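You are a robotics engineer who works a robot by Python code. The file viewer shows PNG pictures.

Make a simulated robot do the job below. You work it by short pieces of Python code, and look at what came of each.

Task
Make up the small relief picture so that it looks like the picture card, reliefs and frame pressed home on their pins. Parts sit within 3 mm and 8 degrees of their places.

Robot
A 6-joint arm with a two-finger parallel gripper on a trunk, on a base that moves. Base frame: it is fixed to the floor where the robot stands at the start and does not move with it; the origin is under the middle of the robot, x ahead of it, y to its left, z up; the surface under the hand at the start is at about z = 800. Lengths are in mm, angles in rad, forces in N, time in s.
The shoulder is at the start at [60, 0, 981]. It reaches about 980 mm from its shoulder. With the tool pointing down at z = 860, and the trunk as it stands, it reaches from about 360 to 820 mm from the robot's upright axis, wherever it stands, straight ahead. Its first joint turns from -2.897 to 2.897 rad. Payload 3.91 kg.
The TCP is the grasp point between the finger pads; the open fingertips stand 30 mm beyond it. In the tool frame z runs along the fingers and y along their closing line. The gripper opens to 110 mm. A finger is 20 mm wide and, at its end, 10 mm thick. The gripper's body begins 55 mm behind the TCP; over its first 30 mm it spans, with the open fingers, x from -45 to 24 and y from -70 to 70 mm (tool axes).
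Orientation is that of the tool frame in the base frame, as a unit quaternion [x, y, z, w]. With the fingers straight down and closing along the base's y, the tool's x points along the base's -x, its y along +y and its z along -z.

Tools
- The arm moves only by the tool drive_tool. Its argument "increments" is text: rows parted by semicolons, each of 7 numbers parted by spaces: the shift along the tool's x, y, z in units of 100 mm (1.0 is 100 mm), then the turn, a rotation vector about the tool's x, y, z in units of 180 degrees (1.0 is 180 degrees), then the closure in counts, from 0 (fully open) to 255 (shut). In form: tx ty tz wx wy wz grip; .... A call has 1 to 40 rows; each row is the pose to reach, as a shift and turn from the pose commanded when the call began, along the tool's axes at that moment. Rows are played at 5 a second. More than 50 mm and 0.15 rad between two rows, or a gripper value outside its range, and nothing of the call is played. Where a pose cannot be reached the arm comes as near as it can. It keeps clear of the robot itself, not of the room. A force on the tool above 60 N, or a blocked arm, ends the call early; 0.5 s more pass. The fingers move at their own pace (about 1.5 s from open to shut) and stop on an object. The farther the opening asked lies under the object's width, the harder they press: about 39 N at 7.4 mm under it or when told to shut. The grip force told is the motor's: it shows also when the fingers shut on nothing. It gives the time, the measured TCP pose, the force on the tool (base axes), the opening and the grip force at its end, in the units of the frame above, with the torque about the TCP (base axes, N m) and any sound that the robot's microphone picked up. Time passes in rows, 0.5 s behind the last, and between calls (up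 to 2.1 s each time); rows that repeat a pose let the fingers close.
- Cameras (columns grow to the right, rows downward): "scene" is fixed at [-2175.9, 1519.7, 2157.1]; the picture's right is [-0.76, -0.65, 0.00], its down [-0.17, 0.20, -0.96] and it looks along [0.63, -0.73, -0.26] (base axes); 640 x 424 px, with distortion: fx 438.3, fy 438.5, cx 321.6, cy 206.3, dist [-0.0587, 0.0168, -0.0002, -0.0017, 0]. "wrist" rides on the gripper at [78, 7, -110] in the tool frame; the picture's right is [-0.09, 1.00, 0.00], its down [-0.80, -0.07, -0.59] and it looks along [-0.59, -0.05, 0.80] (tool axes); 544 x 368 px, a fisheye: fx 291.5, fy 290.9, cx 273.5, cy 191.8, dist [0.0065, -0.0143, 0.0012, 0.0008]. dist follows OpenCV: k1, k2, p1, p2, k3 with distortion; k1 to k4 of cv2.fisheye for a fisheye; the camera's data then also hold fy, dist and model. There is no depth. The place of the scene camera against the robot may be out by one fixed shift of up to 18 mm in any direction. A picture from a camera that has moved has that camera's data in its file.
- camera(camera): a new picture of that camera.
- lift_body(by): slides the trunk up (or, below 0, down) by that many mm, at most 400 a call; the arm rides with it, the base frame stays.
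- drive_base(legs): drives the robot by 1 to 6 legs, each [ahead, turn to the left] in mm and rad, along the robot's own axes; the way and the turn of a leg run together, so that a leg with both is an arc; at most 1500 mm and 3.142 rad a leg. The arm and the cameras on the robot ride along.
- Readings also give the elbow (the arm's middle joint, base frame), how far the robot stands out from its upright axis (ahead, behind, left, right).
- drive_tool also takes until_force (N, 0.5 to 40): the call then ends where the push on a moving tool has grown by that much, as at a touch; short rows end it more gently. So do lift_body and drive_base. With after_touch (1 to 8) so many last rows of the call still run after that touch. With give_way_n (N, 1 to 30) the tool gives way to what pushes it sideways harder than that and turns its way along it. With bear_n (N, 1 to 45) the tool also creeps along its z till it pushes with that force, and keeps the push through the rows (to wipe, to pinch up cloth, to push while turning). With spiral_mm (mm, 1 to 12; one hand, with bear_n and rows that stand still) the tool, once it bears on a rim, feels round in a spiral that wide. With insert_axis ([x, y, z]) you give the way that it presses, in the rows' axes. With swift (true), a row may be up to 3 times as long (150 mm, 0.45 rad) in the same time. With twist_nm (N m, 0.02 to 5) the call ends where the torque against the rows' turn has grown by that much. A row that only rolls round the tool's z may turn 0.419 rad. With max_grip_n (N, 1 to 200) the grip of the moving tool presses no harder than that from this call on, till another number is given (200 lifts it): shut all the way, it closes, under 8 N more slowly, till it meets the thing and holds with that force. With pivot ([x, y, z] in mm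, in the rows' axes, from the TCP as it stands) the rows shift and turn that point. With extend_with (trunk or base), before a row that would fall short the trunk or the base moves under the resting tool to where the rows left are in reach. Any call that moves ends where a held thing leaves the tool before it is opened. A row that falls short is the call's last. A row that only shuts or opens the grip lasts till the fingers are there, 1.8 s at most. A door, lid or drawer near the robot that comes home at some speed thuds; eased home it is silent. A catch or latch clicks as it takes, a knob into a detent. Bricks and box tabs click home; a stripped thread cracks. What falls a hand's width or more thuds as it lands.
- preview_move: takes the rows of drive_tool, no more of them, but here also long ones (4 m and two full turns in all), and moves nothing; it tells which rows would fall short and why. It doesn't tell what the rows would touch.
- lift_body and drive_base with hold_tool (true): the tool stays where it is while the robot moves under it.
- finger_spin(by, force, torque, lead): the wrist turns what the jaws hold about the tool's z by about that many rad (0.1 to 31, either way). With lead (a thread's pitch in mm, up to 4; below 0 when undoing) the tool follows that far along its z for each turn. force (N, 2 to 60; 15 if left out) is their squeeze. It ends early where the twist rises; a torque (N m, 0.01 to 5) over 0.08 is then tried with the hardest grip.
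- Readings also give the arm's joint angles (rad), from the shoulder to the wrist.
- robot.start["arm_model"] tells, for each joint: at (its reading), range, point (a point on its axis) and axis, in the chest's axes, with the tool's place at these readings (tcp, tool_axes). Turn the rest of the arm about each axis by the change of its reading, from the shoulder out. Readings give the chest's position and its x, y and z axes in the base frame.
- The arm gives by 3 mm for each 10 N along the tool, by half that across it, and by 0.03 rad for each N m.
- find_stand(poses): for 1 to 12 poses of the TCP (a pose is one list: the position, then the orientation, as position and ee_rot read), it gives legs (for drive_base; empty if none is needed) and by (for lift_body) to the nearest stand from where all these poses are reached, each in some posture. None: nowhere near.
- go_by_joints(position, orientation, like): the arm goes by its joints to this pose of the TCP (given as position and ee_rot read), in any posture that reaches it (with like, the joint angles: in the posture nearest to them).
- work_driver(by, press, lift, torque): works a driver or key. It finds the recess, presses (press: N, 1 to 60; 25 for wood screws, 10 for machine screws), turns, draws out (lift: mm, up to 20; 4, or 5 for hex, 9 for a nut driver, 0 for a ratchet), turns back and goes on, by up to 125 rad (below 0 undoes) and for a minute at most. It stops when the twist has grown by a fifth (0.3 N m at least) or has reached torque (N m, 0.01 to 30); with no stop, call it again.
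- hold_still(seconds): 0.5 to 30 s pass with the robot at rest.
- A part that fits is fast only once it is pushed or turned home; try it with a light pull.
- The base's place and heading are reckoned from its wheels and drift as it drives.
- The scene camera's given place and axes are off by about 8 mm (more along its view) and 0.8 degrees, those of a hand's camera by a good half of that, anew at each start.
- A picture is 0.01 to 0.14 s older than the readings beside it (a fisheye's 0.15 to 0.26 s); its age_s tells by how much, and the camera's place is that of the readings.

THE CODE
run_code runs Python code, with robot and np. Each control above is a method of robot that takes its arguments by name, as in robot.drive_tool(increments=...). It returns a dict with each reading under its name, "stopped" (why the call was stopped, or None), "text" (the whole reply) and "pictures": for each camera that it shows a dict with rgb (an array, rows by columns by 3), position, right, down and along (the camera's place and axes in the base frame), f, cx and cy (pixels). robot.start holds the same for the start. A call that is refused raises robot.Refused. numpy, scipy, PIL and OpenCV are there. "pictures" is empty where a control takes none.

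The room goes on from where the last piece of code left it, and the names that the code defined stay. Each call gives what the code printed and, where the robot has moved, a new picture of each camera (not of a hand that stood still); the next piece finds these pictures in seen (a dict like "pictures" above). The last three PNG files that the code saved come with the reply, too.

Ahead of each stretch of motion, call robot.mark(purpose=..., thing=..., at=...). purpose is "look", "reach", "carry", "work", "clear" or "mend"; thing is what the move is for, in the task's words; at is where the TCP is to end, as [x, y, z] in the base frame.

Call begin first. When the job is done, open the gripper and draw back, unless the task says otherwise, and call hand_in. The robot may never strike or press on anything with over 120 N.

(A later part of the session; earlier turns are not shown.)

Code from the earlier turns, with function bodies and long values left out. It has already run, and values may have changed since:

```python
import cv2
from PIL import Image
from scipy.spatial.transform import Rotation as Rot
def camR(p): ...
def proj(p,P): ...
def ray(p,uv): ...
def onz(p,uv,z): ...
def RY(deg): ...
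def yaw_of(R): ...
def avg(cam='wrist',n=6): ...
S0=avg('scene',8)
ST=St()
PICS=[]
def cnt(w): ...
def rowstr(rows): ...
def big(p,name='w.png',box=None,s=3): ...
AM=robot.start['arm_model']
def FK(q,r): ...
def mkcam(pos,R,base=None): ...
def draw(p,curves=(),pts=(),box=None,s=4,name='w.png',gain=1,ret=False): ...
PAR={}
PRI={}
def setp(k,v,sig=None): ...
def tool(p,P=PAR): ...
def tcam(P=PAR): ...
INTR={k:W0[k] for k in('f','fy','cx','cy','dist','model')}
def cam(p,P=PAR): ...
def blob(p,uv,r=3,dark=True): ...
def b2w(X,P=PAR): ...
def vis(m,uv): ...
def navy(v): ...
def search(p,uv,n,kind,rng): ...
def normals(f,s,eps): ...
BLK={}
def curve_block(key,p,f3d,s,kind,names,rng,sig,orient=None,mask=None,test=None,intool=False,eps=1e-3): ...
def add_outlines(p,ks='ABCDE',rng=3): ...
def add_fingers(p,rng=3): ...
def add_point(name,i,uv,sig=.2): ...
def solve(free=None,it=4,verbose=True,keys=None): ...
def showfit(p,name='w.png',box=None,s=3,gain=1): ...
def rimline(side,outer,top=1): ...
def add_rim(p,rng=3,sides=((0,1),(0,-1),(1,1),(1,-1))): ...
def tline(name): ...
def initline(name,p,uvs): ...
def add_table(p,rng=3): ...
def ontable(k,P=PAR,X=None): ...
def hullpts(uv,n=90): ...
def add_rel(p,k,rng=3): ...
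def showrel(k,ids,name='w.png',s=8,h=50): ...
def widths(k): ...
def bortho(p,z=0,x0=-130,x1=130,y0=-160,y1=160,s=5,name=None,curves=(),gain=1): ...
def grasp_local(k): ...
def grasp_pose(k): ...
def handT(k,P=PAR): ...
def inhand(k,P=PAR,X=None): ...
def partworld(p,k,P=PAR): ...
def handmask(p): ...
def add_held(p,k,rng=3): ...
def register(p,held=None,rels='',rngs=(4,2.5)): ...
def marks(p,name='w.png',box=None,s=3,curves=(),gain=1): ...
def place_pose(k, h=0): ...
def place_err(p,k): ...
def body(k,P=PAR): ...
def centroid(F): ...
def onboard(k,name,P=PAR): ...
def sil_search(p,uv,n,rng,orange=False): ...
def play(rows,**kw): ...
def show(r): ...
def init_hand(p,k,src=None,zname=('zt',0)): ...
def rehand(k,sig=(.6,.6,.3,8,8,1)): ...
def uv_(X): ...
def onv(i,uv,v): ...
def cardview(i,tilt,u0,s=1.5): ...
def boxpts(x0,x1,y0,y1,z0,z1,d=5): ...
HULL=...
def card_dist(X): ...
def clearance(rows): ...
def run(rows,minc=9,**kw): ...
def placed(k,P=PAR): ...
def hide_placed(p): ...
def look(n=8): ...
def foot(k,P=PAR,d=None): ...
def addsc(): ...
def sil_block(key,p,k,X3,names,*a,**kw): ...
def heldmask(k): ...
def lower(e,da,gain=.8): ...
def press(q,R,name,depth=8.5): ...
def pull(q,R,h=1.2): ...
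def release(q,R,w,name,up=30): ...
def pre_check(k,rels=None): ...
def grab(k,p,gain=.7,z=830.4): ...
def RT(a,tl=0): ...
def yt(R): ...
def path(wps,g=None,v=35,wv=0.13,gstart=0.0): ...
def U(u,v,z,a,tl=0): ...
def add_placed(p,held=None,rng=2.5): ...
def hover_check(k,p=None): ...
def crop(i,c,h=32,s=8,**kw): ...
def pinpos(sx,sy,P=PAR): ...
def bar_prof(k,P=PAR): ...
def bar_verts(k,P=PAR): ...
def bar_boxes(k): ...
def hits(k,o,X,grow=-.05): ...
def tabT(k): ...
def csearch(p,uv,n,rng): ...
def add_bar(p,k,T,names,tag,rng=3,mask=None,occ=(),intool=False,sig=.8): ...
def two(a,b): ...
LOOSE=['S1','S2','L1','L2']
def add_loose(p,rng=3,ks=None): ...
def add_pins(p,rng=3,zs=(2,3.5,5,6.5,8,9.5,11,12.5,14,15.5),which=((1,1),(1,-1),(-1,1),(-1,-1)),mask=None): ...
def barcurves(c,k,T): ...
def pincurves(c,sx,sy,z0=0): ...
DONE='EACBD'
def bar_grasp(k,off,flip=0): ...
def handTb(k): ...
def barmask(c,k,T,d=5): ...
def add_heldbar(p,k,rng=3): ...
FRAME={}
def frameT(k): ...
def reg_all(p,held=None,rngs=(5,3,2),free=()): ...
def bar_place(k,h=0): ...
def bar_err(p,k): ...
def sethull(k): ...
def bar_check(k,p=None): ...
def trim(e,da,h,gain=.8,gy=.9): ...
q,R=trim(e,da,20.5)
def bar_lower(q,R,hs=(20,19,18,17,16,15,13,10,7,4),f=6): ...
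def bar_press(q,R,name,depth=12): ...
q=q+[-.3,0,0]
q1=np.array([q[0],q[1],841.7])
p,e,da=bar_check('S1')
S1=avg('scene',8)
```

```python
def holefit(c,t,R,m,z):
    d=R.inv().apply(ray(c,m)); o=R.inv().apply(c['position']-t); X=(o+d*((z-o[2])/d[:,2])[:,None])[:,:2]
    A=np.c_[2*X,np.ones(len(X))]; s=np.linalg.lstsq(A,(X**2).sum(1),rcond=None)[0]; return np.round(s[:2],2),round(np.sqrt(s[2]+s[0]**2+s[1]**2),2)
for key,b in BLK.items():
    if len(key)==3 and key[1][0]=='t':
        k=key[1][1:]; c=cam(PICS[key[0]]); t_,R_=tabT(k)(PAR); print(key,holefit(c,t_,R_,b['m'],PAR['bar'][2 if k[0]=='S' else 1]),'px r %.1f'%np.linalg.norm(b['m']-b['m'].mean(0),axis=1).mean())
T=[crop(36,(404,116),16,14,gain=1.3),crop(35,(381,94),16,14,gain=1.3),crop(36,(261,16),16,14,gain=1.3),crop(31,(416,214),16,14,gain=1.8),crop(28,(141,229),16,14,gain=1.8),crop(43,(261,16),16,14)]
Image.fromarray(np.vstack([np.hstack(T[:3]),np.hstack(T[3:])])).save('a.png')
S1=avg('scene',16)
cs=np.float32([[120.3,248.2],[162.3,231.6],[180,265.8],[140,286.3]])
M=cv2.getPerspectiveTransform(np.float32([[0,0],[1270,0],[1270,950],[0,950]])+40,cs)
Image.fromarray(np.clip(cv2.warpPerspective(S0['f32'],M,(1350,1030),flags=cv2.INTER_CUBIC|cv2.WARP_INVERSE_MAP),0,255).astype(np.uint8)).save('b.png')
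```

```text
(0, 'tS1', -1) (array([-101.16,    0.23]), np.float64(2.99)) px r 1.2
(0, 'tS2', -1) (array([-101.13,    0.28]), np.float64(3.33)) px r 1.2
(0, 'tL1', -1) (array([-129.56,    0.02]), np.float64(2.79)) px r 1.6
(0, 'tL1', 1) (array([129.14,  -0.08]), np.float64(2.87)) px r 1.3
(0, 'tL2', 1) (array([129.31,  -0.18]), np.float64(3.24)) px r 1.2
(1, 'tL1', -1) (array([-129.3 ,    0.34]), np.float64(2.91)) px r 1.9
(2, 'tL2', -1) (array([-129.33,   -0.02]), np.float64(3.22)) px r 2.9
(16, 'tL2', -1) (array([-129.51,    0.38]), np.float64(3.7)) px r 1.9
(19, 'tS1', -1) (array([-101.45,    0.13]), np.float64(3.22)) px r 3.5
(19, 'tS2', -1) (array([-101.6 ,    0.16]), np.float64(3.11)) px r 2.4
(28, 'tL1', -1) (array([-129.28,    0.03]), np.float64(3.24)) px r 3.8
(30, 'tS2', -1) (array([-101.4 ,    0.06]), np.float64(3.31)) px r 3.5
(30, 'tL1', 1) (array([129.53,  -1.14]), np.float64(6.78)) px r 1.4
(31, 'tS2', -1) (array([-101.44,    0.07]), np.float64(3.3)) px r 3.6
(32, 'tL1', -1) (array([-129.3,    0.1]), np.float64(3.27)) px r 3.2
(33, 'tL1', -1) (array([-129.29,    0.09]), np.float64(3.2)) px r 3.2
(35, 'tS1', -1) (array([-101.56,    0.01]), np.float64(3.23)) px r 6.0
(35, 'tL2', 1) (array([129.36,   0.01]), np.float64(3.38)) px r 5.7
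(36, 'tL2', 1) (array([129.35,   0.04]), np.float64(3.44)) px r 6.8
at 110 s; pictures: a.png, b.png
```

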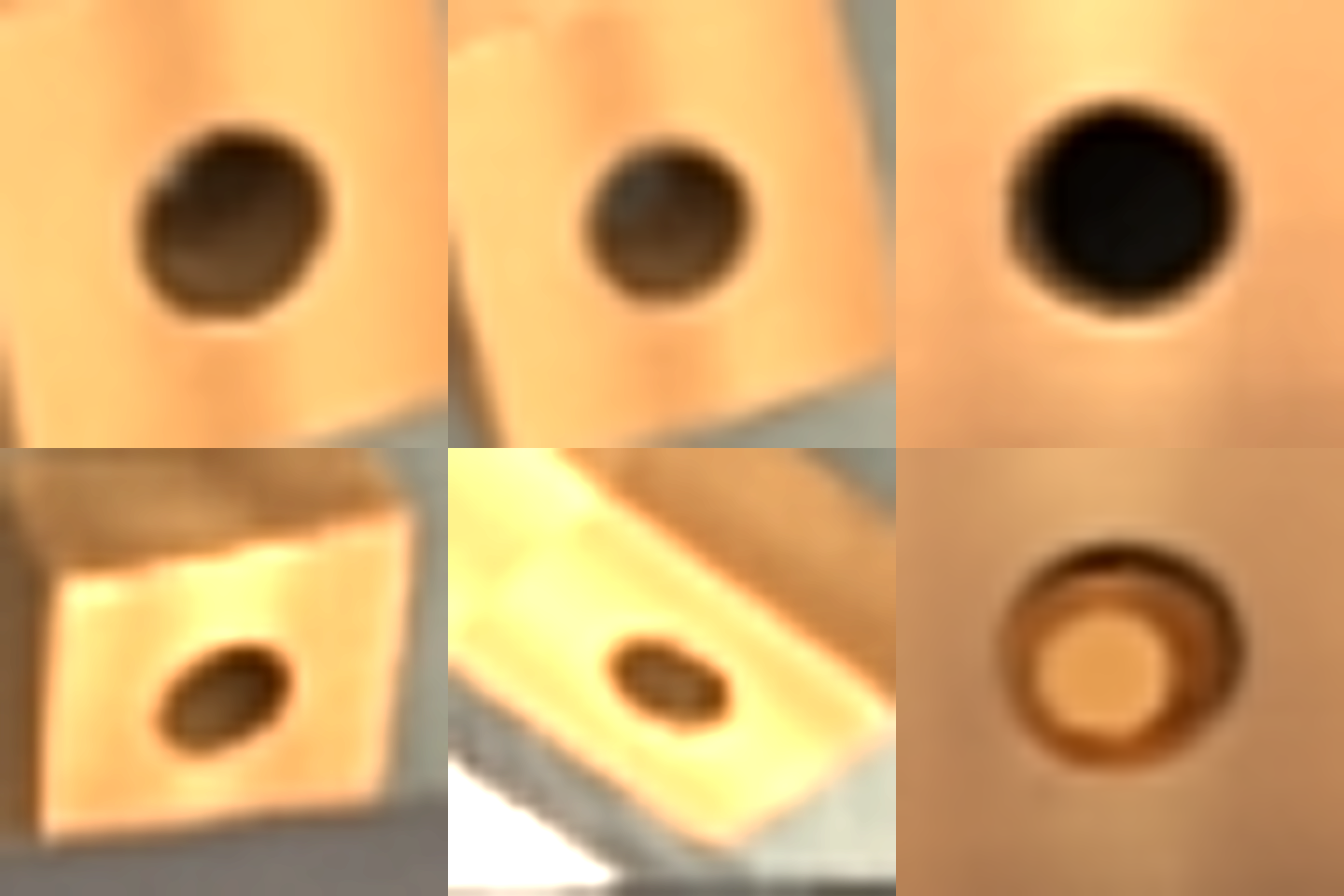

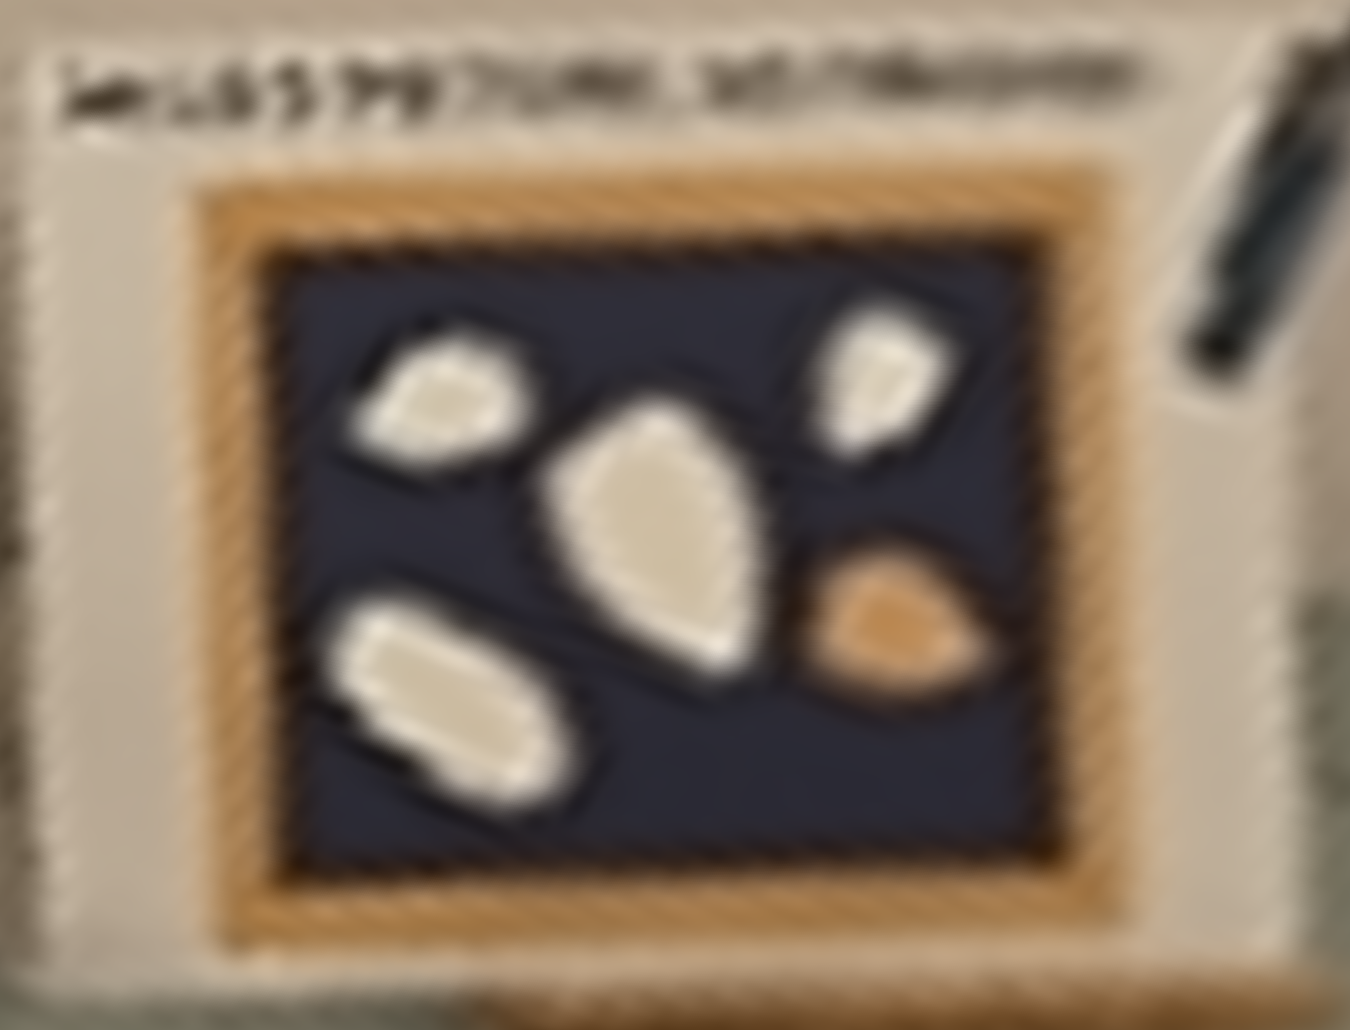

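```python
for i in(39,40,41,42,43):
    pp=PICS[i]; c=cam(pp); u=blob(pp,(260.5,15),6,dark=False); hm=None
    s=np.linspace(0,2*np.pi,24,endpoint=False); n=np.c_[np.cos(s),np.sin(s)]; m,ok,_,_=search(pp,np.array([261,14.7])+8.2*n,n,'up',1.5)
    A=np.c_[2*m,np.ones(24)][ok]; hc=np.linalg.lstsq(A,(m**2).sum(1)[ok],rcond=None)[0][:2]
    zb=PAR['board'][2]; h={39:5,40:0,41:1.8,42:0,43:1.4}[i]
    print(i,np.round(onz(c,hc,zb+h+10.3)[0,:2]-onz(c,u,zb+19)[0,:2],2))
robot.mark(purpose='clear',thing='first short frame bar',at=[float(q1[0]),float(q1[1]),880])
play([(q1+[0,0,-.7],R,255),(q1+[0,0,-.7],R,cnt(27))])
HULL.pop('held')
g,a=bar_grasp('S2',-31); TL=3
gS=np.array([*g,803.7])-RT(a,TL).apply([0,0,30]); print(gS,a)
print(proj(mkcam(gS+RT(a,TL).apply(tcam()['position']),RT(a,TL)*Rot.from_matrix(camR(tcam()).T),INTR),[*bar_grasp('S2',-101.5)[0],810]))
for tl in(0,3):
  for z in(833,864,880):
    print(tl,z,robot.preview_move(increments=rowstr([(np.array([*g,z-30])-RT(a,tl).apply([0,0,30]),RT(a,tl),100)]))['text'][:150])
```

```text
39 [0.34 0.09]
40 [-0.35  0.1 ]
41 [-0.26  0.16]
42 [-0.33  0.2 ]
43 [-0.38 -0.01]
t 110.4 pos [427.1 -13.2 842.6] yaw 18.53 tilt [-0.002  -0.0003] F [0.4, 0.1, 2.9] T [0.02, -0.01, 0.04] w 26.7 gf 0.0 chest z 981.8
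[536.0156565  590.70359715 833.65888604] 19.416655442126228
[260.74147899  16.76556395]
0 833 every row is in reach
0 864 every row is in reach
0 880 every row is in reach
3 833 every row is in reach
3 864 every row is in reach
3 880 every row is in reach
at 110 s; pictures: scene, wrist
```

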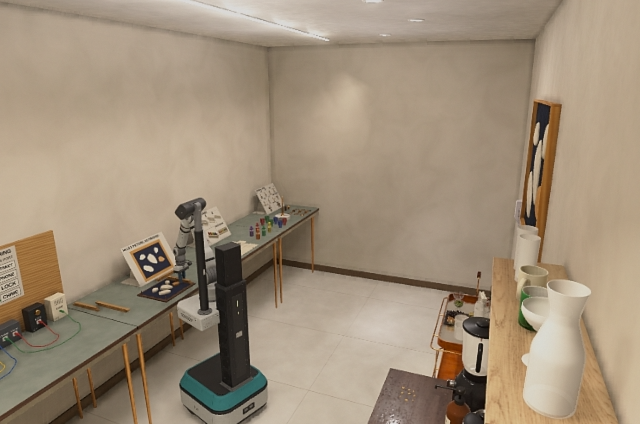

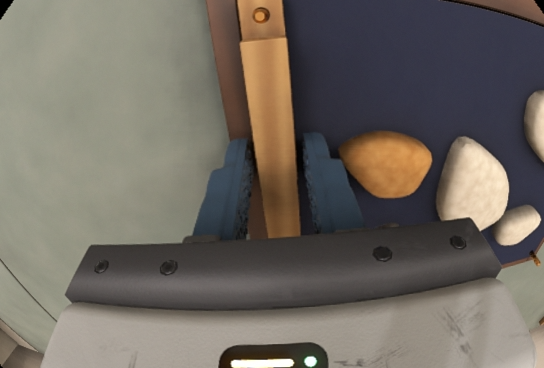

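```python
TL=2; gS=np.array([*g,805.2])-RT(a,TL).apply([0,0,30])
robot.mark(purpose='reach',thing='second short frame bar',at=[float(v) for v in gS])
rows=path([(q1[0],q1[1]+1,875,18.8),U(400,-50,945,19)],g=cnt(36),gstart=.4,v=36); rows.append(rows[-1]); run(rows)
p=look(); reg_all(p,free=['fS1']); solve(verbose=['zt','board','he','pins','bar','fS1']+['p'+k for k in DONE],it=3)
marks(p,curves=barcurves(cam(p),'S1',frameT('S1')),box=(100,0,500,250),s=4); big(p,'a.png',box=(100,0,500,250),s=4)
```

```text
7 rows {'body': 209.8, 'upper': 224.8, 'cam': 302.9, 'wrist': 241.1, 'fing': 208.8}
t 112.2 pos [395.2  80.8 945.6] yaw 18.53 tilt [-0.0036 -0.0026] F [-0.5, -0.1, -0.2] T [0.0, 0.01, 0.01] w 35.8 gf 0.0 chest z 981.7
pic 44
[None, {'S2': (16, [0, 0]), 'L1': (0, [0, 0]), 'L2': (28, [0, 0])}, {'S1': (76, [16, 0])}, [0, 5], [22, 22, 5, 49, 46, 6, 0], [8, 0, 7, 0], [120, 95, 52, 39, 106]]
median |r| 0.120 n 17194 step 0.344
  bar [17.91 21.54 10.27  8.89  9.53  3.37  0.07] +- [0.05 0.07 0.1  0.07 0.11 0.09 0.06]
  board [414.42 117.15 811.72 323.57] +- [0.13 0.12 0.32 0.67]
  fS1 [ 0.11  0.26 -1.38] +- [0.16 0.16 1.65]
  he [-3.71 -1.8   3.87 -3.34 -0.81  9.77] +- [0.12 0.07 0.32 0.33 0.4  0.56]
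  pA [-0.03  0.31 -0.18] +- [0.06 0.07 0.1 ]
  pB [ 0.43  0.17 -0.27] +- [0.12 0.09 0.44]
  pC [0.32 0.62 0.31] +- [0.11 0.13 0.34]
  pD [0.04 0.09 0.41] +- [0.09 0.09 0.18]
  pE [ 0.27  0.49 -0.4 ] +- [0.06 0.08 0.08]
  pins [101.41 129.3   -0.21   0.22   0.16] +- [0.06 0.07 0.07 0.07 0.53]
  zt [799.61] +- [0.33]
at 112 s; pictures: scene, wrist, w.png, a.png
```

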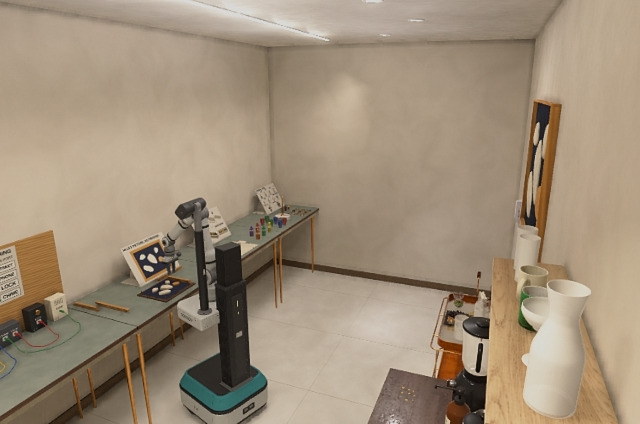

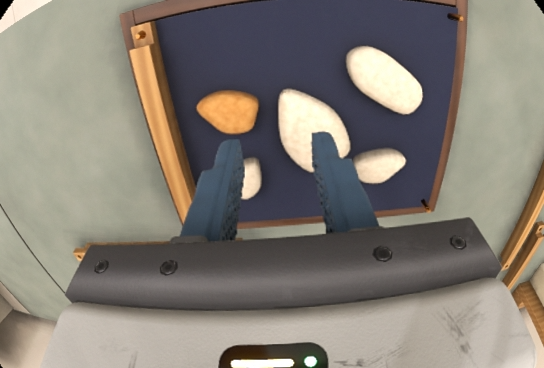

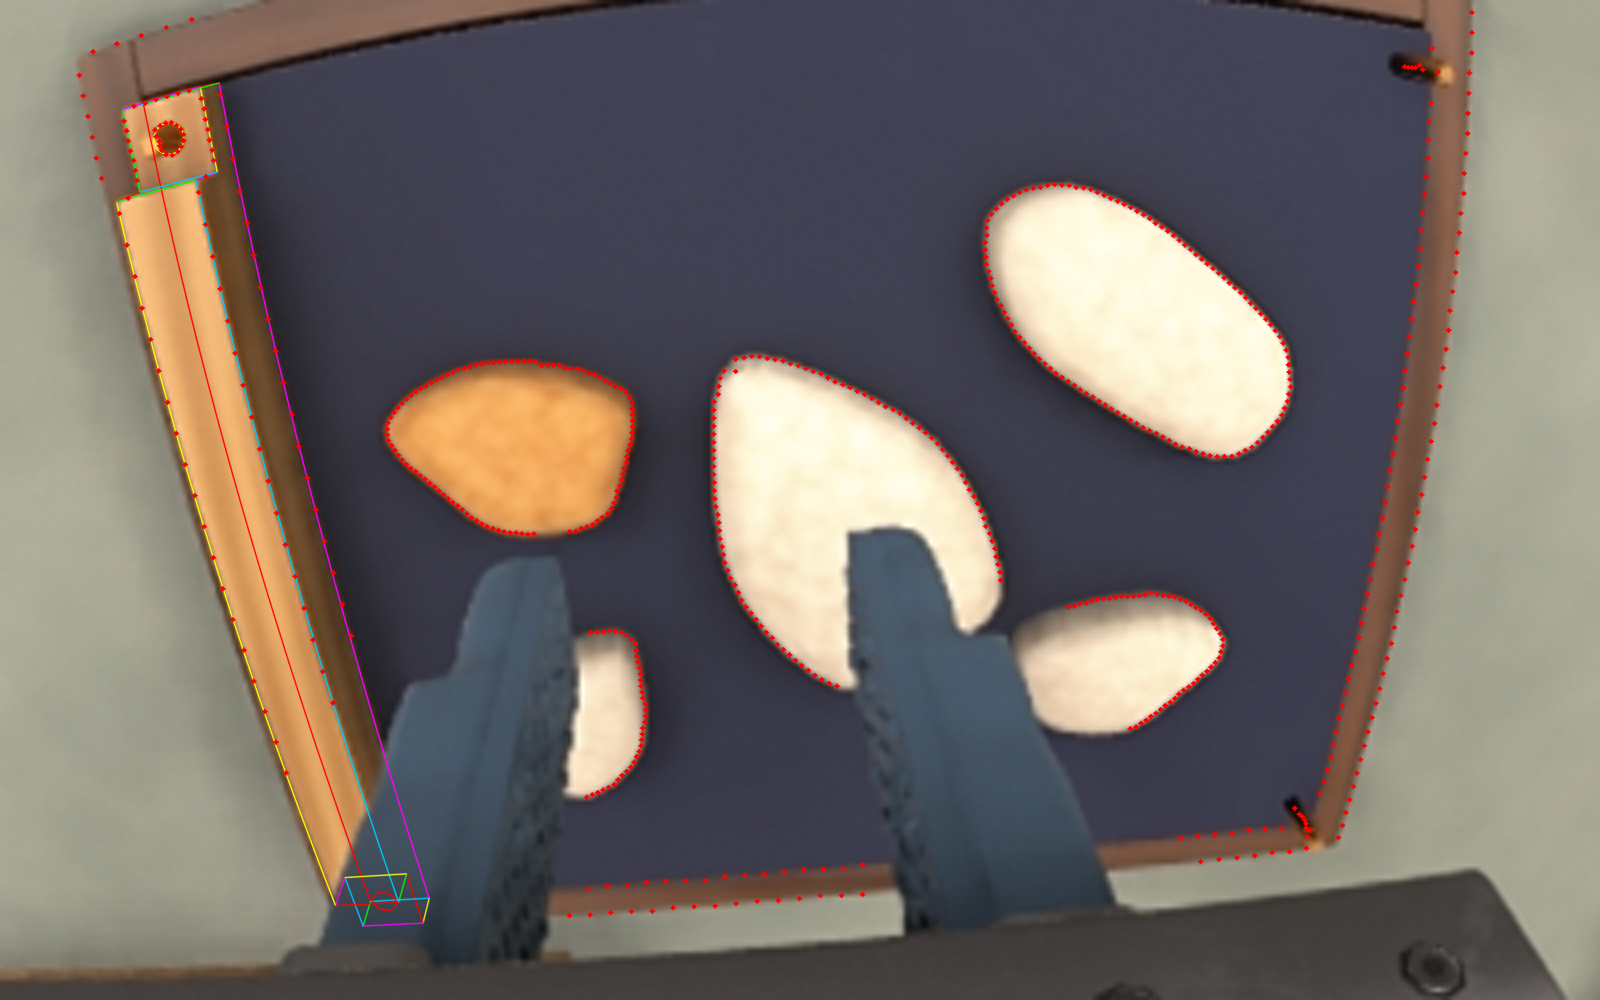

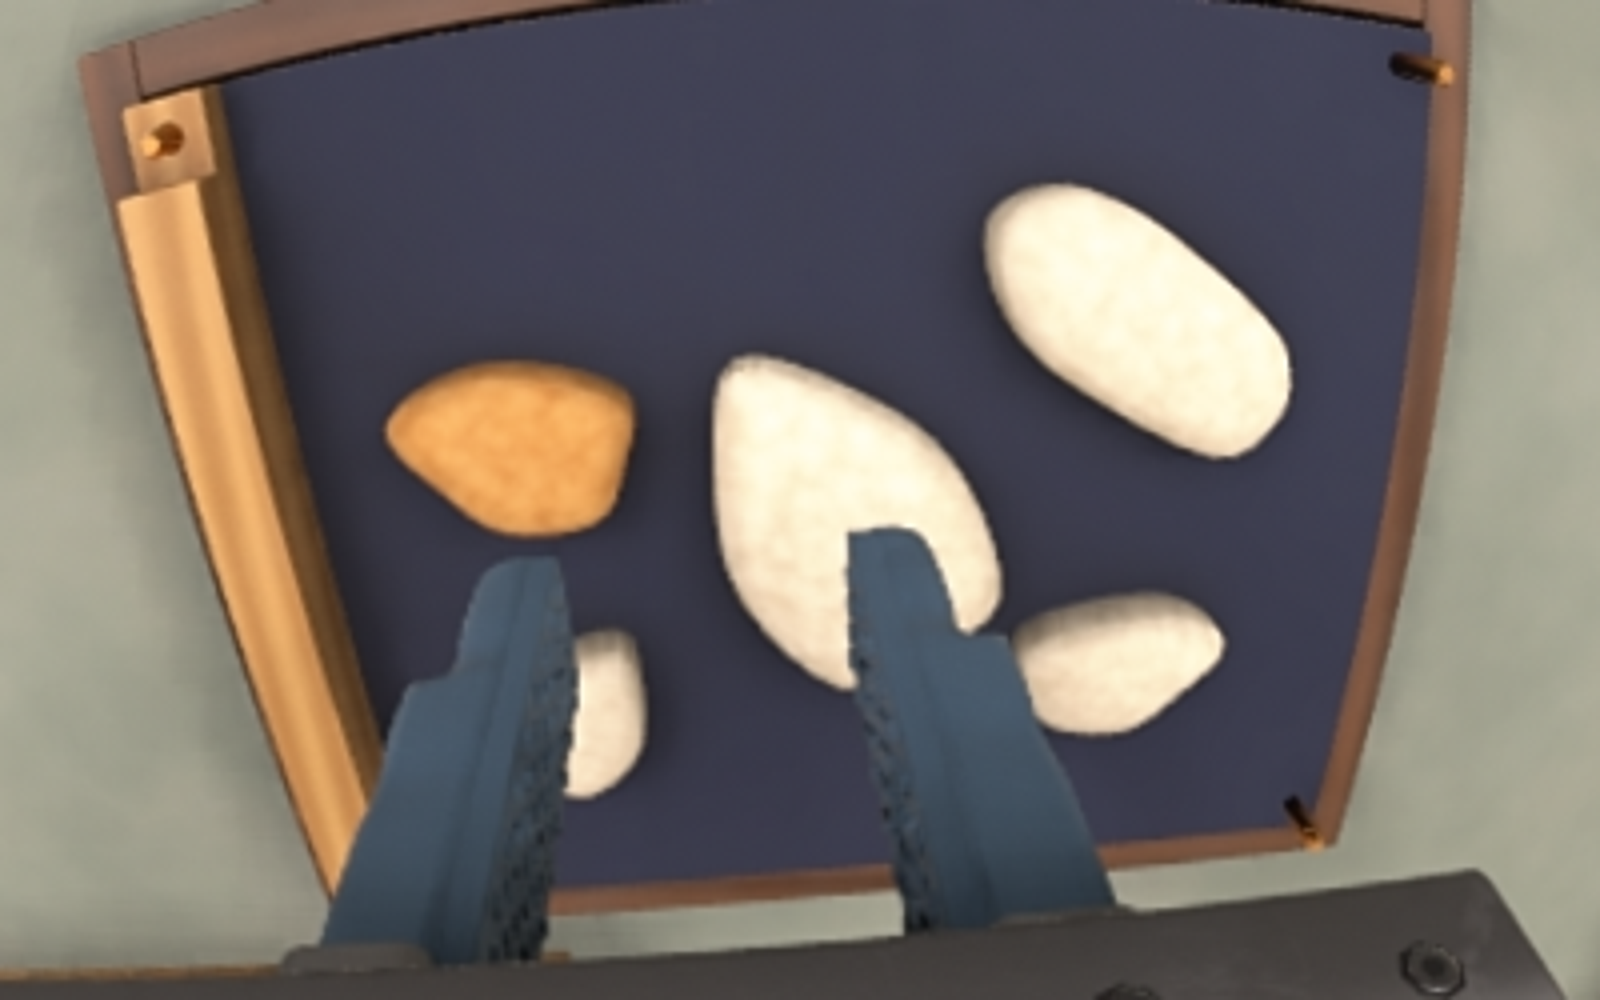

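```python
BLK.pop((44,'fS1',-1),None)
_ab=add_bar
def add_bar(p,k,T,names,tag,*a,**kw):
    o=_ab(p,k,T,names,tag,*a,**kw)
    if tag=='f' and k[0]=='S':
        for sg in(-1,1): BLK.pop((p['id'],tag+k,sg),None)
    return o
rows=path([(475,370,920,19.2,1),(gS[0]-6,gS[1]-18,880,a,TL),(gS[0],gS[1]+.3,865,a,TL)],v=40); rows.append(rows[-1]); run(rows)
p=look(); reg_all(p,free=['tS2']); t,Rr=tool(p); print(t+Rr.apply([0,0,30]),yt(Rr),ST.p,bar_grasp('S2',-31)); marks(p)
```

```text
16 rows {'body': 139.3, 'upper': 152.9, 'cam': 241.4, 'wrist': 175.1, 'fing': 151.2}
t 115.7 pos [537.  589.9 865.8] yaw 19.23 tilt [0.0305 0.0113] F [-0.2, -0.1, -0.5] T [0.01, -0.03, -0.03] w 35.8 gf 0.1 chest z 981.7
pic 45
[None, {'S2': (67, [16, 0]), 'L1': (0, [0, 0]), 'L2': (56, [0, 16])}, {'S1': (0, [0, 0])}, [14, 0], [0, 0, 0, 0], [0, 0, 0, 0], [0, 0, 0, 0, 0]]
[537.35645171 590.68236982 834.3959271 ] (np.float64(19.280932417597064), np.float64(1.7679926592957598)) [536.50899988 591.17749199 865.        ] (array([537.47828108, 591.23361059]), np.float64(19.385753705779546))
at 116 s; pictures: scene, wrist, w.png
```

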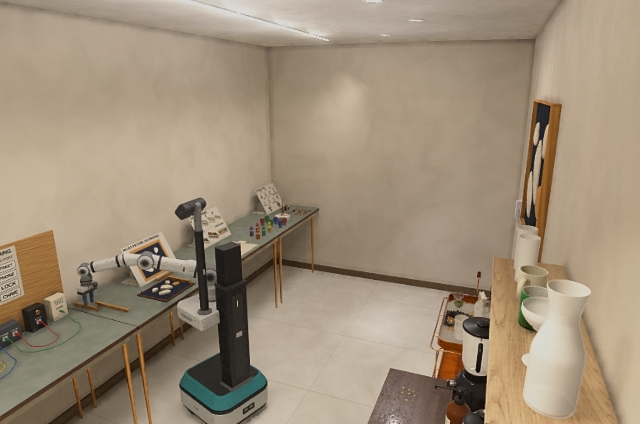

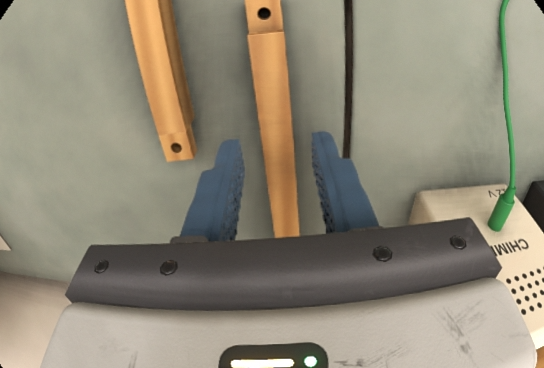

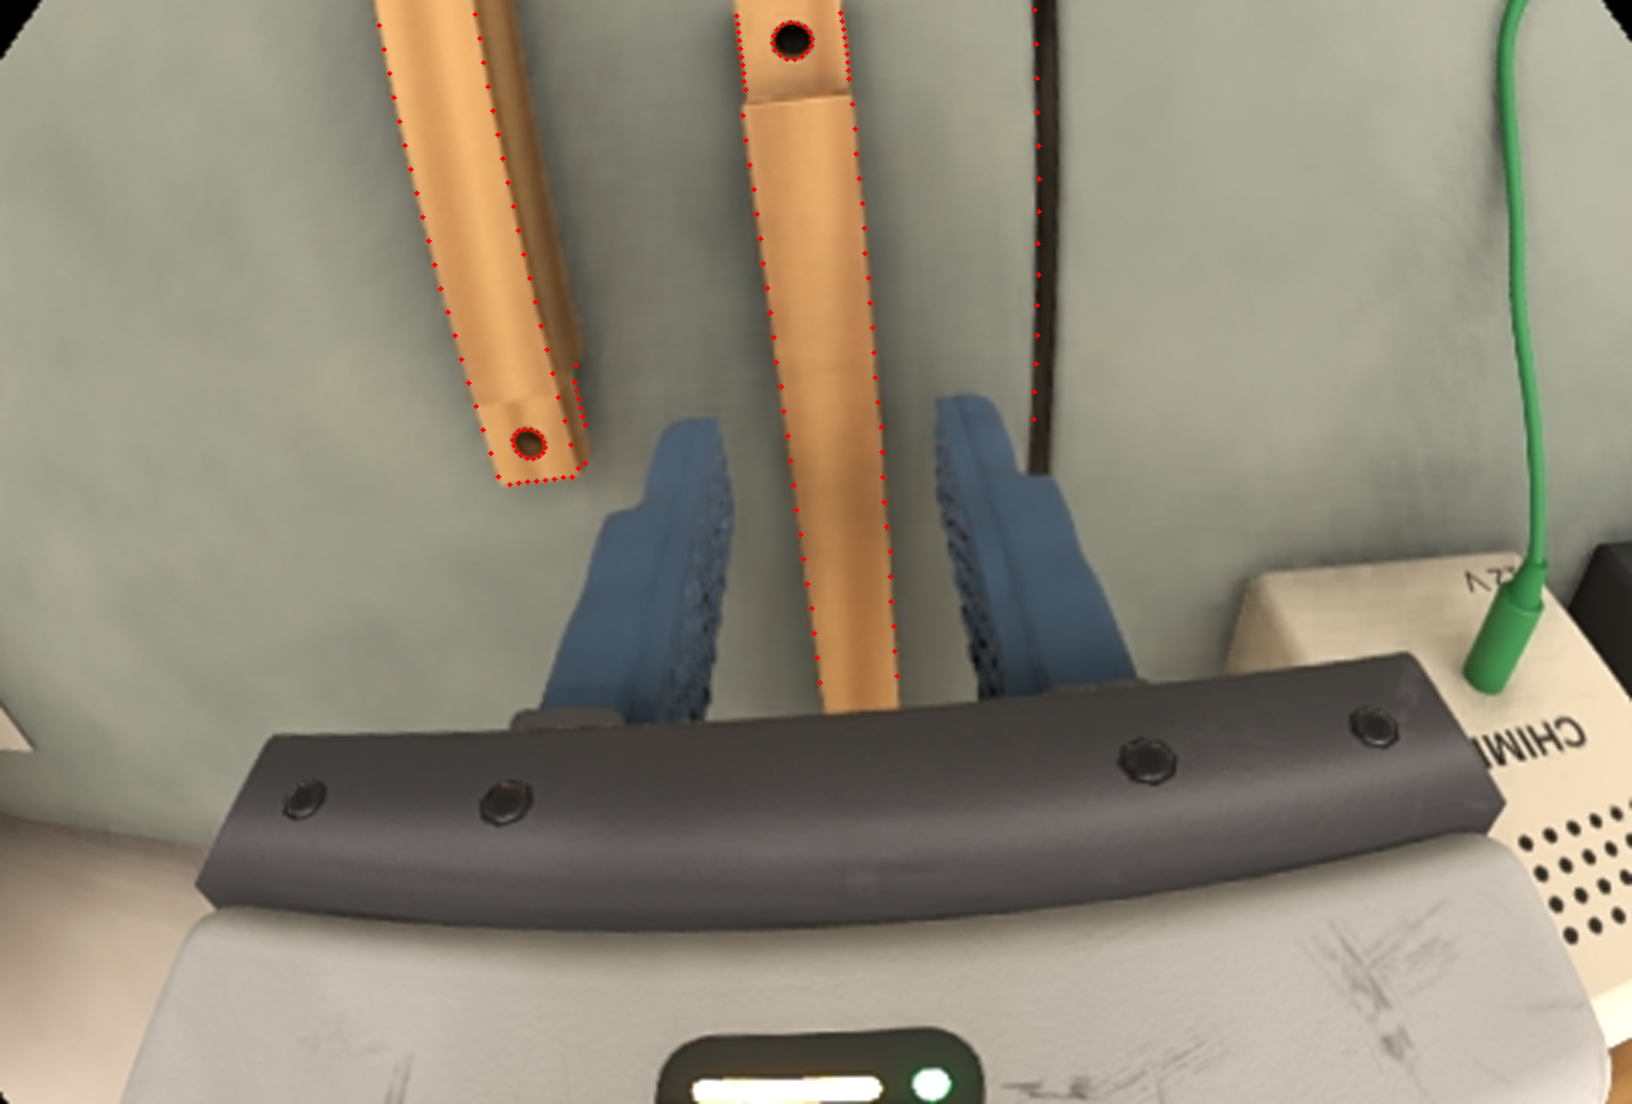

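```python
BLK.pop((45,'seamL'),None)
_at=add_table
def add_table(p,rng=3):
    o=_at(p,rng)
    if uv_(cam(p)['position'])[1]>300: BLK.pop((p['id'],'seamL'),None)
    return o
xy=ST.p[:2]+[0,.4]
rows=path([(*xy,846,a,TL),(*xy,834,a,TL)],v=12); rows.append((rows[-1][0],rows[-1][1],255)); run(rows,max_grip_n=22)
assert 16<ST.last['width']<19
p=look(); LOOSE.remove('S2'); init_hand(p,'S2'); reg_all(p,'S2'); solve(['c%d'%p['id'],'hS2']); print(tool(p)[0])
FRAME['S2']=((-1,1),(1,1)); setp('fS2',[0,0,0],[.3,.3,3]); sethull('S2')
t,R=bar_place('S2',23); a,tl=yt(R); print(t,a,tl)
robot.mark(purpose='carry',thing='second short frame bar',at=[float(t[0]),float(t[1]),float(t[2]-23)])
ut=uv_(t)
rows=path([(532,585,870,19.3,TL),U(540,240,890,19,tl),U(ut[0]+14,ut[1]+14,884,a,tl),(t[0]+.3,t[1]+1,t[2],a+.1,tl)],v=36); rows.append(rows[-1]); run(rows)
p,e,da=bar_check('S2'); marks(p)
draw(p,pincurves(cam(p),-1,1,17),box=(230,0,295,45),s=14,name='a.png',gain=1.6)
```

```text
5 rows {'body': 296.0, 'upper': 296.2, 'cam': 342.5, 'wrist': 311.6, 'fing': 321.0}
t 118.2 pos [538.1 591.8 833.9] yaw 19.23 tilt [0.0305 0.0113] F [-0.2, -1.2, 0.6] T [0.03, -0.04, 0.02] w 17.2 gf 18.8 chest z 981.7
pic 46
[(63, [16, 0]), {'L1': (0, [0, 0]), 'L2': (70, [0, 16])}, {'S1': (0, [0, 0])}, [13, 0], [0, 0, 0, 0], [0, 0, 0, 0], [0, 0, 0, 0, 0]]
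median |r| 0.106 n 168 step 0.000
  c46 [ 0.05  0.28  0.18 -0.48  0.44  0.77] +- [0.25 0.1  0.3  1.44 1.37 1.14]
  hS2 [ 29.94   0.13 -35.7    0.3   28.96   0.06] +- [0.08 0.2  0.32 3.81 3.02 0.11]
[537.50752221 591.29521076 834.42628582]
[343.69425549 229.94382361 869.54253321] 18.484026265819853 1.6591414053306845
15 rows {'body': 179.5, 'upper': 191.3, 'cam': 277.5, 'wrist': 214.5, 'fing': 194.3, 'held': 117.4}
t 121.5 pos [344.8 231.4 870.7] yaw 18.64 tilt [0.0247 0.0101] F [-0.8, 0.4, -1.0] T [-0.01, 0.03, 0.0] w 17.1 gf 23.1 chest z 981.7
pic 47
held residual 0.02 0.26; held residual -0.04 0.14; [(62, [16, 0]), {'L1': (20, [0, 0]), 'L2': (51, [16, 0])}, {'S1': (36, [0, 0])}, [16, 0], [0, 0, 10, 16, 0, 0], [0, 0, 0, 0], [109, 112, 24, 45, 88]]
[ 29.91   0.05 -35.66  -0.01  30.65   0.01]
hole errs [ 0.73  0.65 23.37] [ 0.58  1.1  22.64] at tcp [ 0.68  0.81 23.11] yaw 0.13 | cmd [343.99 230.94 869.54] 18.58 est [344.47 230.79 869.56] corr [ 0.2 -0.5 -0.7  0.9 -0.3 -1.1]
at 121 s; pictures: scene, wrist, w.png, a.png
```

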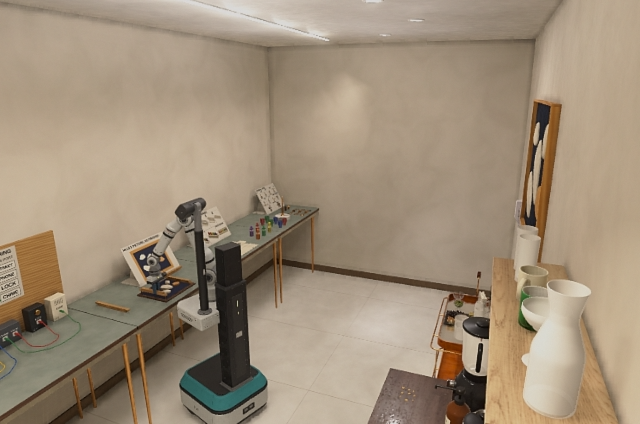

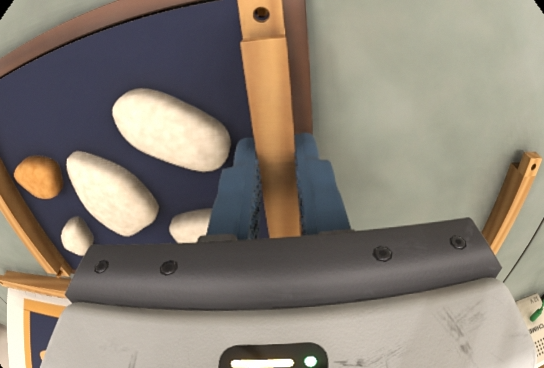

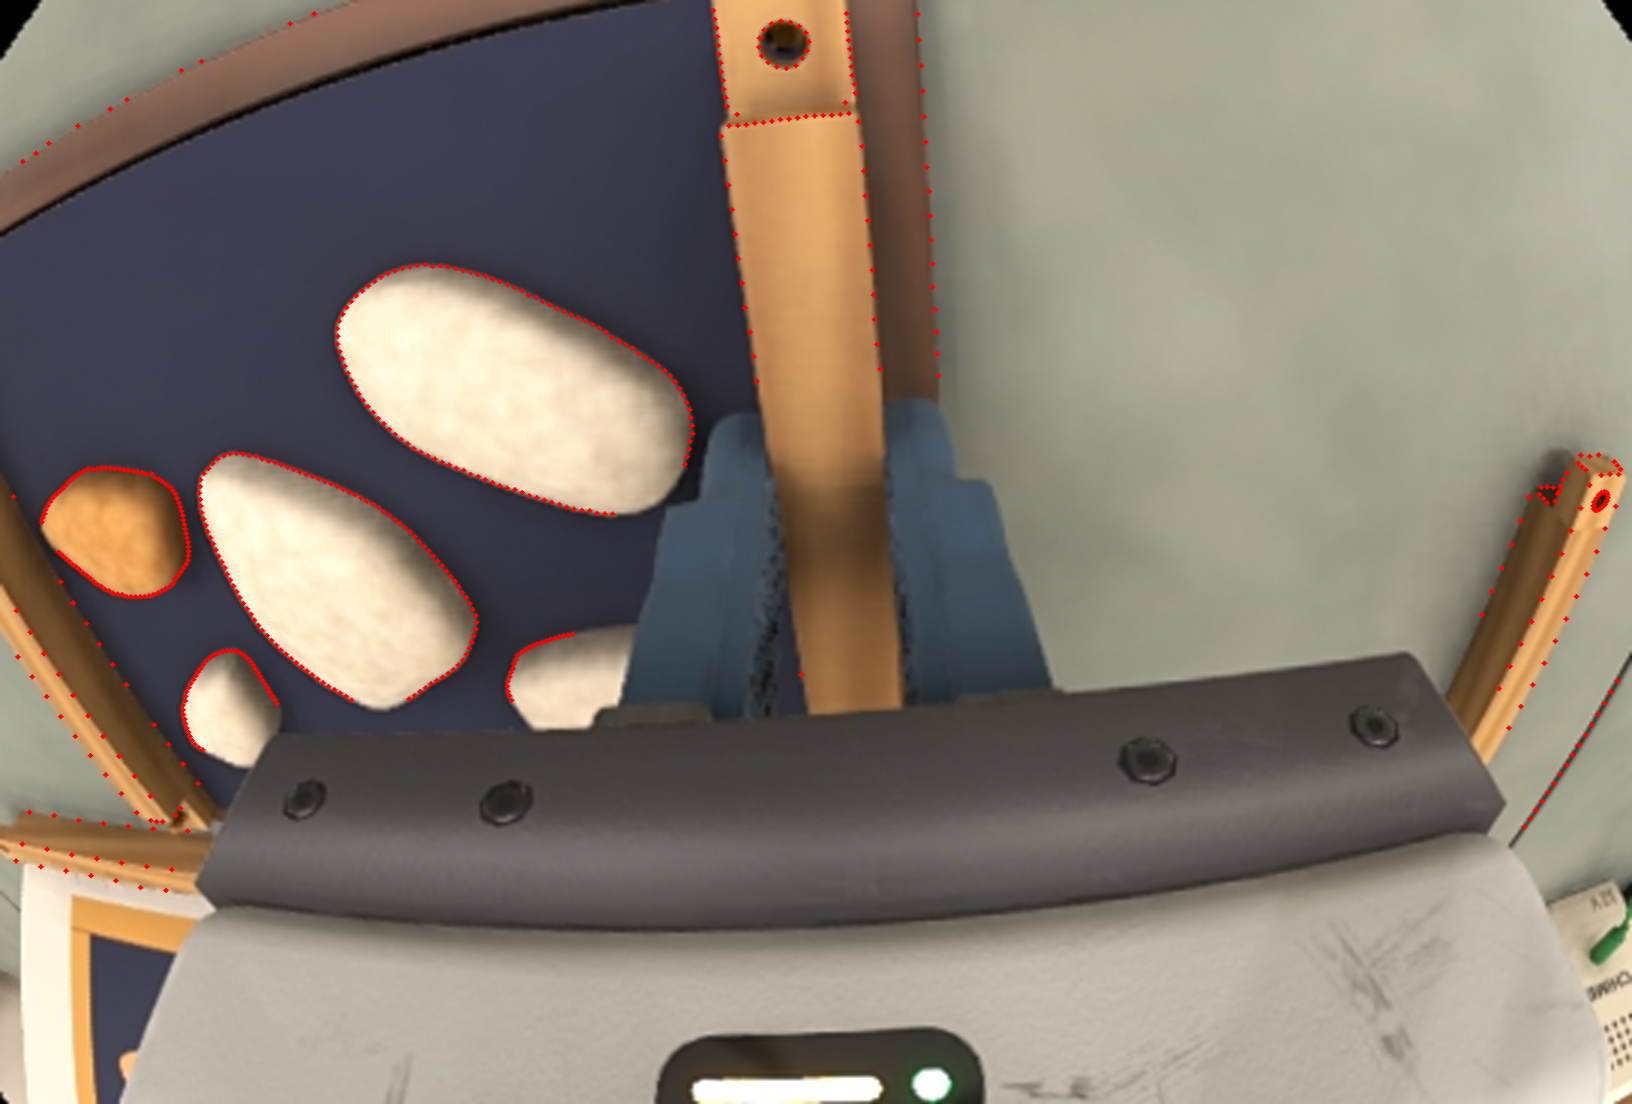

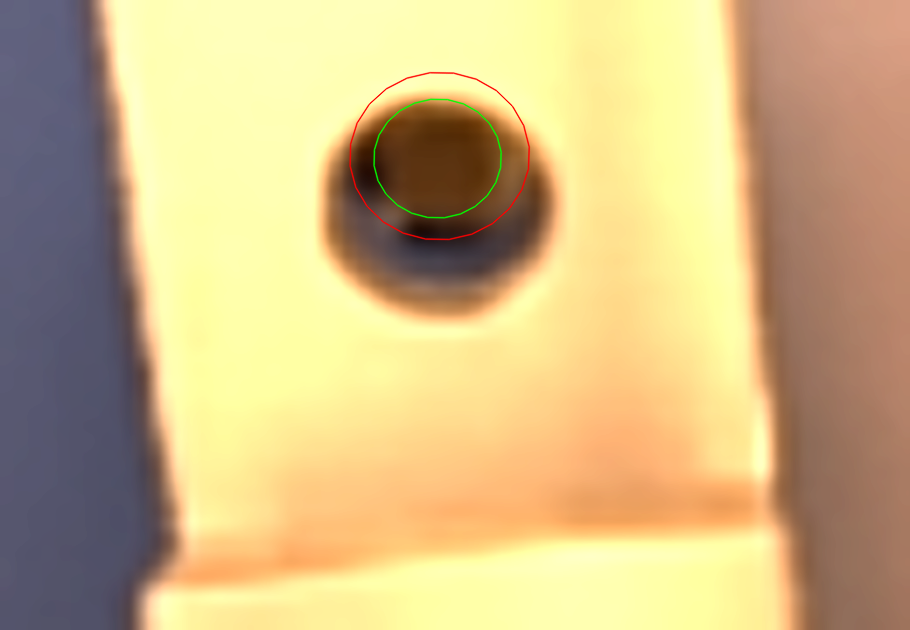

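```python
q=ST.p-[.6,.6,e[2]]; R=Rot.from_euler('z',-.08,degrees=True)*ST.R
r=bar_lower(q,R,(21.5,20,19,18,17,16,15,13,10,7,4)); p,e,da=bar_check('S2')
if not r['stopped'] and e[2]<6:
    r=bar_press(q,R,'second short frame bar',11.5); rehand('S2',(.5,.3,.7,4,6,.3)); p,e,da=bar_check('S2'); PRI['c%d'%p['id']]=(np.zeros(6),np.array([2,2,2,4,4,4.]))
```

```text
t 124.0 pos [342.7 230.3 850.8] yaw 18.64 tilt [0.0247 0.0101] F [1.5, 2.1, -0.2] T [0.01, -0.01, 0.05] w 17.1 gf 23.2 chest z 981.7
pic 48
held residual 0.01 0.22; held residual -0.07 0.13; [(65, [16, 0]), {'L1': (18, [0, 0]), 'L2': (39, [0, 0])}, {'S1': (34, [0, 0])}, [12, 0], [0, 0, 10, 14, 0, 0], [0, 0, 0, 0], [102, 86, 13, 37, 82]]
[ 29.89   0.04 -35.63   0.09  31.26  -0.  ]
hole errs [ 0.21 -0.27  5.45] [0.03 0.28 4.57] at tcp [ 0.15 -0.07  5.14] yaw 0.16 | cmd [343.39 230.34 850.43] 18.50 est [343.94 229.96 851.54] corr [ 0.6 -0.1  0.7 -0.9 -1.6  1.6]
t 126.1 pos [343.6 230.1 845.7] yaw 18.42 tilt [0.0309 0.0091] F [-1.6, -1.8, 28.4] T [-0.11, 0.08, 0.03] w 17.0 gf 39.1 chest z 980.8
    {'mean force': [-1.32, -1.6, 28.86]}
pic 49
held residual -0.04 0.21; held residual -0.10 0.22; [(65, [16, 0]), {'L1': (17, [0, 0]), 'L2': (36, [0, 0])}, {'S1': (36, [0, 0])}, [11, 0], [0, 0, 8, 14, 0, 0], [0, 0, 0, 0], [100, 76, 0, 32, 69]]
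[ 29.88   0.07 -35.27   0.39  30.75   0.01]
hole errs [-0.01 -0.04 -0.3 ] [ 0.03 -0.18 -0.14] at tcp [ 0.   -0.09 -0.24] yaw -0.04 | cmd [343.39 230.34 834.93] 18.50 est [343.69 229.84 845.81] corr [ 0.6 -0.3  0.2  2.  -0.7  0.4]
at 126 s; pictures: scene, wrist
```

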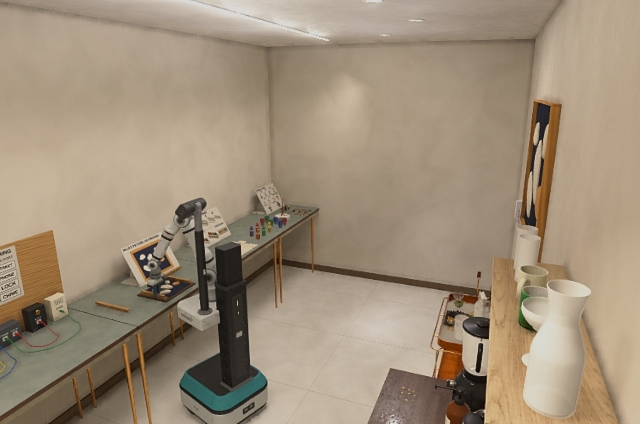

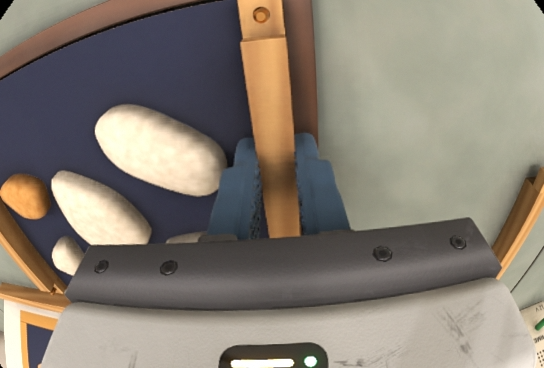

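```python
q1=np.array([q[0],q[1],845.8])
r=play([(q1+[0,0,z],R,255) for z in (-7,-3.5,-1,0.2,.8,.8,.8,.8)]); rehand('S2',(.5,.3,.3,4,6,.3)); p,e,da=bar_check('S2'); PRI['c%d'%p['id']]=(np.zeros(6),np.array([2,2,2,4,4,4.]))
```

```text
t 127.8 pos [343.8 232.  848. ] yaw 18.53 tilt [0.027  0.0085] F [-0.2, 0.2, 0.1] T [0.02, 0.03, 0.0] w 17.0 gf 38.2 chest z 980.9
    {'mean force': [-0.04, -0.03, -0.18]}
pic 50
held residual -0.02 0.19; held residual -0.09 0.18; [(64, [16, 0]), {'L1': (17, [0, 0]), 'L2': (36, [0, 0])}, {'S1': (36, [0, 0])}, [11, 0], [0, 0, 10, 14, 0, 0], [0, 0, 0, 0], [100, 77, 4, 34, 73]]
[ 29.85   0.09 -35.19   0.83  31.01   0.  ]
hole errs [0.09 0.02 1.01] [ 0.16 -0.19  0.36] at tcp [ 0.11 -0.05  0.78] yaw -0.06 | cmd [343.39 230.34 846.6 ] 18.50 est [343.95 229.9  846.75] corr [ 0.3 -1.  -0.8  1.1 -0.8  0.3]
at 128 s; pictures: scene, wrist
```

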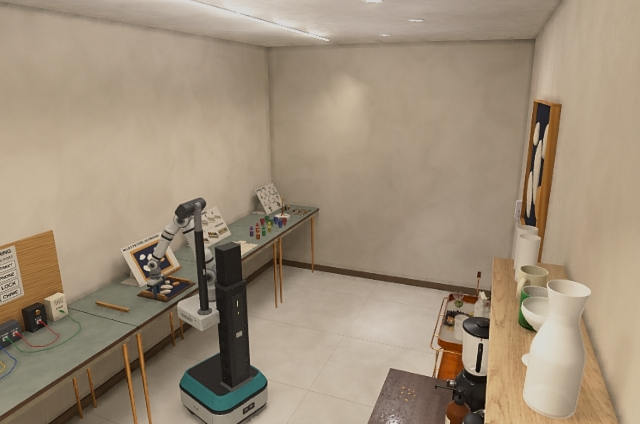

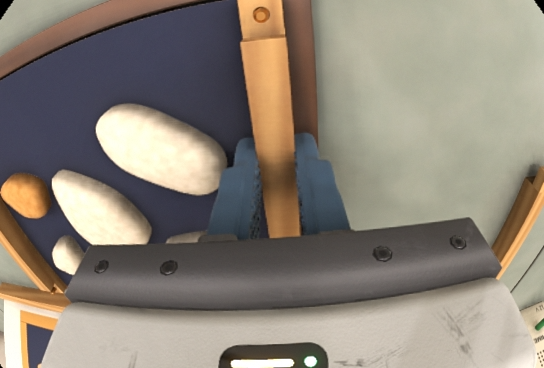

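```python
robot.mark(purpose='clear',thing='second short frame bar',at=[float(q1[0]),float(q1[1]),880])
play([(q1+[0,0,-.8],R,255),(q1+[0,0,-.8],R,cnt(25))]); HULL.pop('held')
from scipy.optimize import least_squares
def IK(pos,R,chestz):
    r={'chest position':[-.8,-.2,chestz],'chest axes':np.eye(3)}
    def f(x):
        fp,fR=FK([x[0],x[1],0,x[2],x[3],x[4],x[5]],r); return np.r_[(fp-pos)/100,(fR*R.inv()).as_rotvec()]
    az=np.arctan2(pos[1],pos[0]-60); return least_squares(f,[-az,.3,2.2,0,.6,az-np.radians(yaw_of(R))]).x
tN=b2w([-101.4,58.5,35])
for cz in(981,921,901,881,861):
    print(cz,np.round(IK(tN,RY(-71.4),cz),3),np.round(IK(tN-[0,0,13],RY(-71.4),cz),3),np.round(IK(b2w([-101.4,0,38]),RY(-71.4),cz),3))
print(AM['range'])
```

```text
t 128.5 pos [344.1 229.9 845.8] yaw 18.53 tilt [0.027  0.0085] F [0.0, 0.7, -0.5] T [0.02, -0.03, 0.02] w 24.8 gf 0.1 chest z 980.9
981 [-0.529  0.133  2.58   0.     0.428  1.775] [-0.529  0.175  2.588  0.     0.379  1.775] [-0.317  0.113  2.594  0.     0.435  1.564]
921 [-0.529 -0.036  2.523  0.     0.655  1.775] [-0.529 -0.003  2.538  0.     0.606  1.775] [-0.317 -0.057  2.534  0.     0.665  1.564]
901 [-0.529 -0.083  2.498  0.     0.728  1.775] [-0.529 -0.053  2.514  0.     0.68   1.775] [-0.317 -0.105  2.508  0.     0.738  1.564]
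881 [-0.529 -0.126  2.469  0.     0.799  1.775] [-0.529 -0.099  2.488  0.     0.753  1.775] [-0.317 -0.147  2.479  0.     0.81   1.564]
861 [-0.529 -0.164  2.438  0.     0.868  1.775] [-0.529 -0.14   2.458  0.     0.823  1.775] [-0.317 -0.185  2.447  0.     0.88   1.564]
[[-2.86234, 2.86234], [-1.46608, 2.05949], [0.0, 0.0], [0.03491, 2.56563], [-2.86234, 2.86234], [-2.00713, 2.00713], [-3.00197, 3.00197]]
at 129 s; pictures: scene, wrist
```

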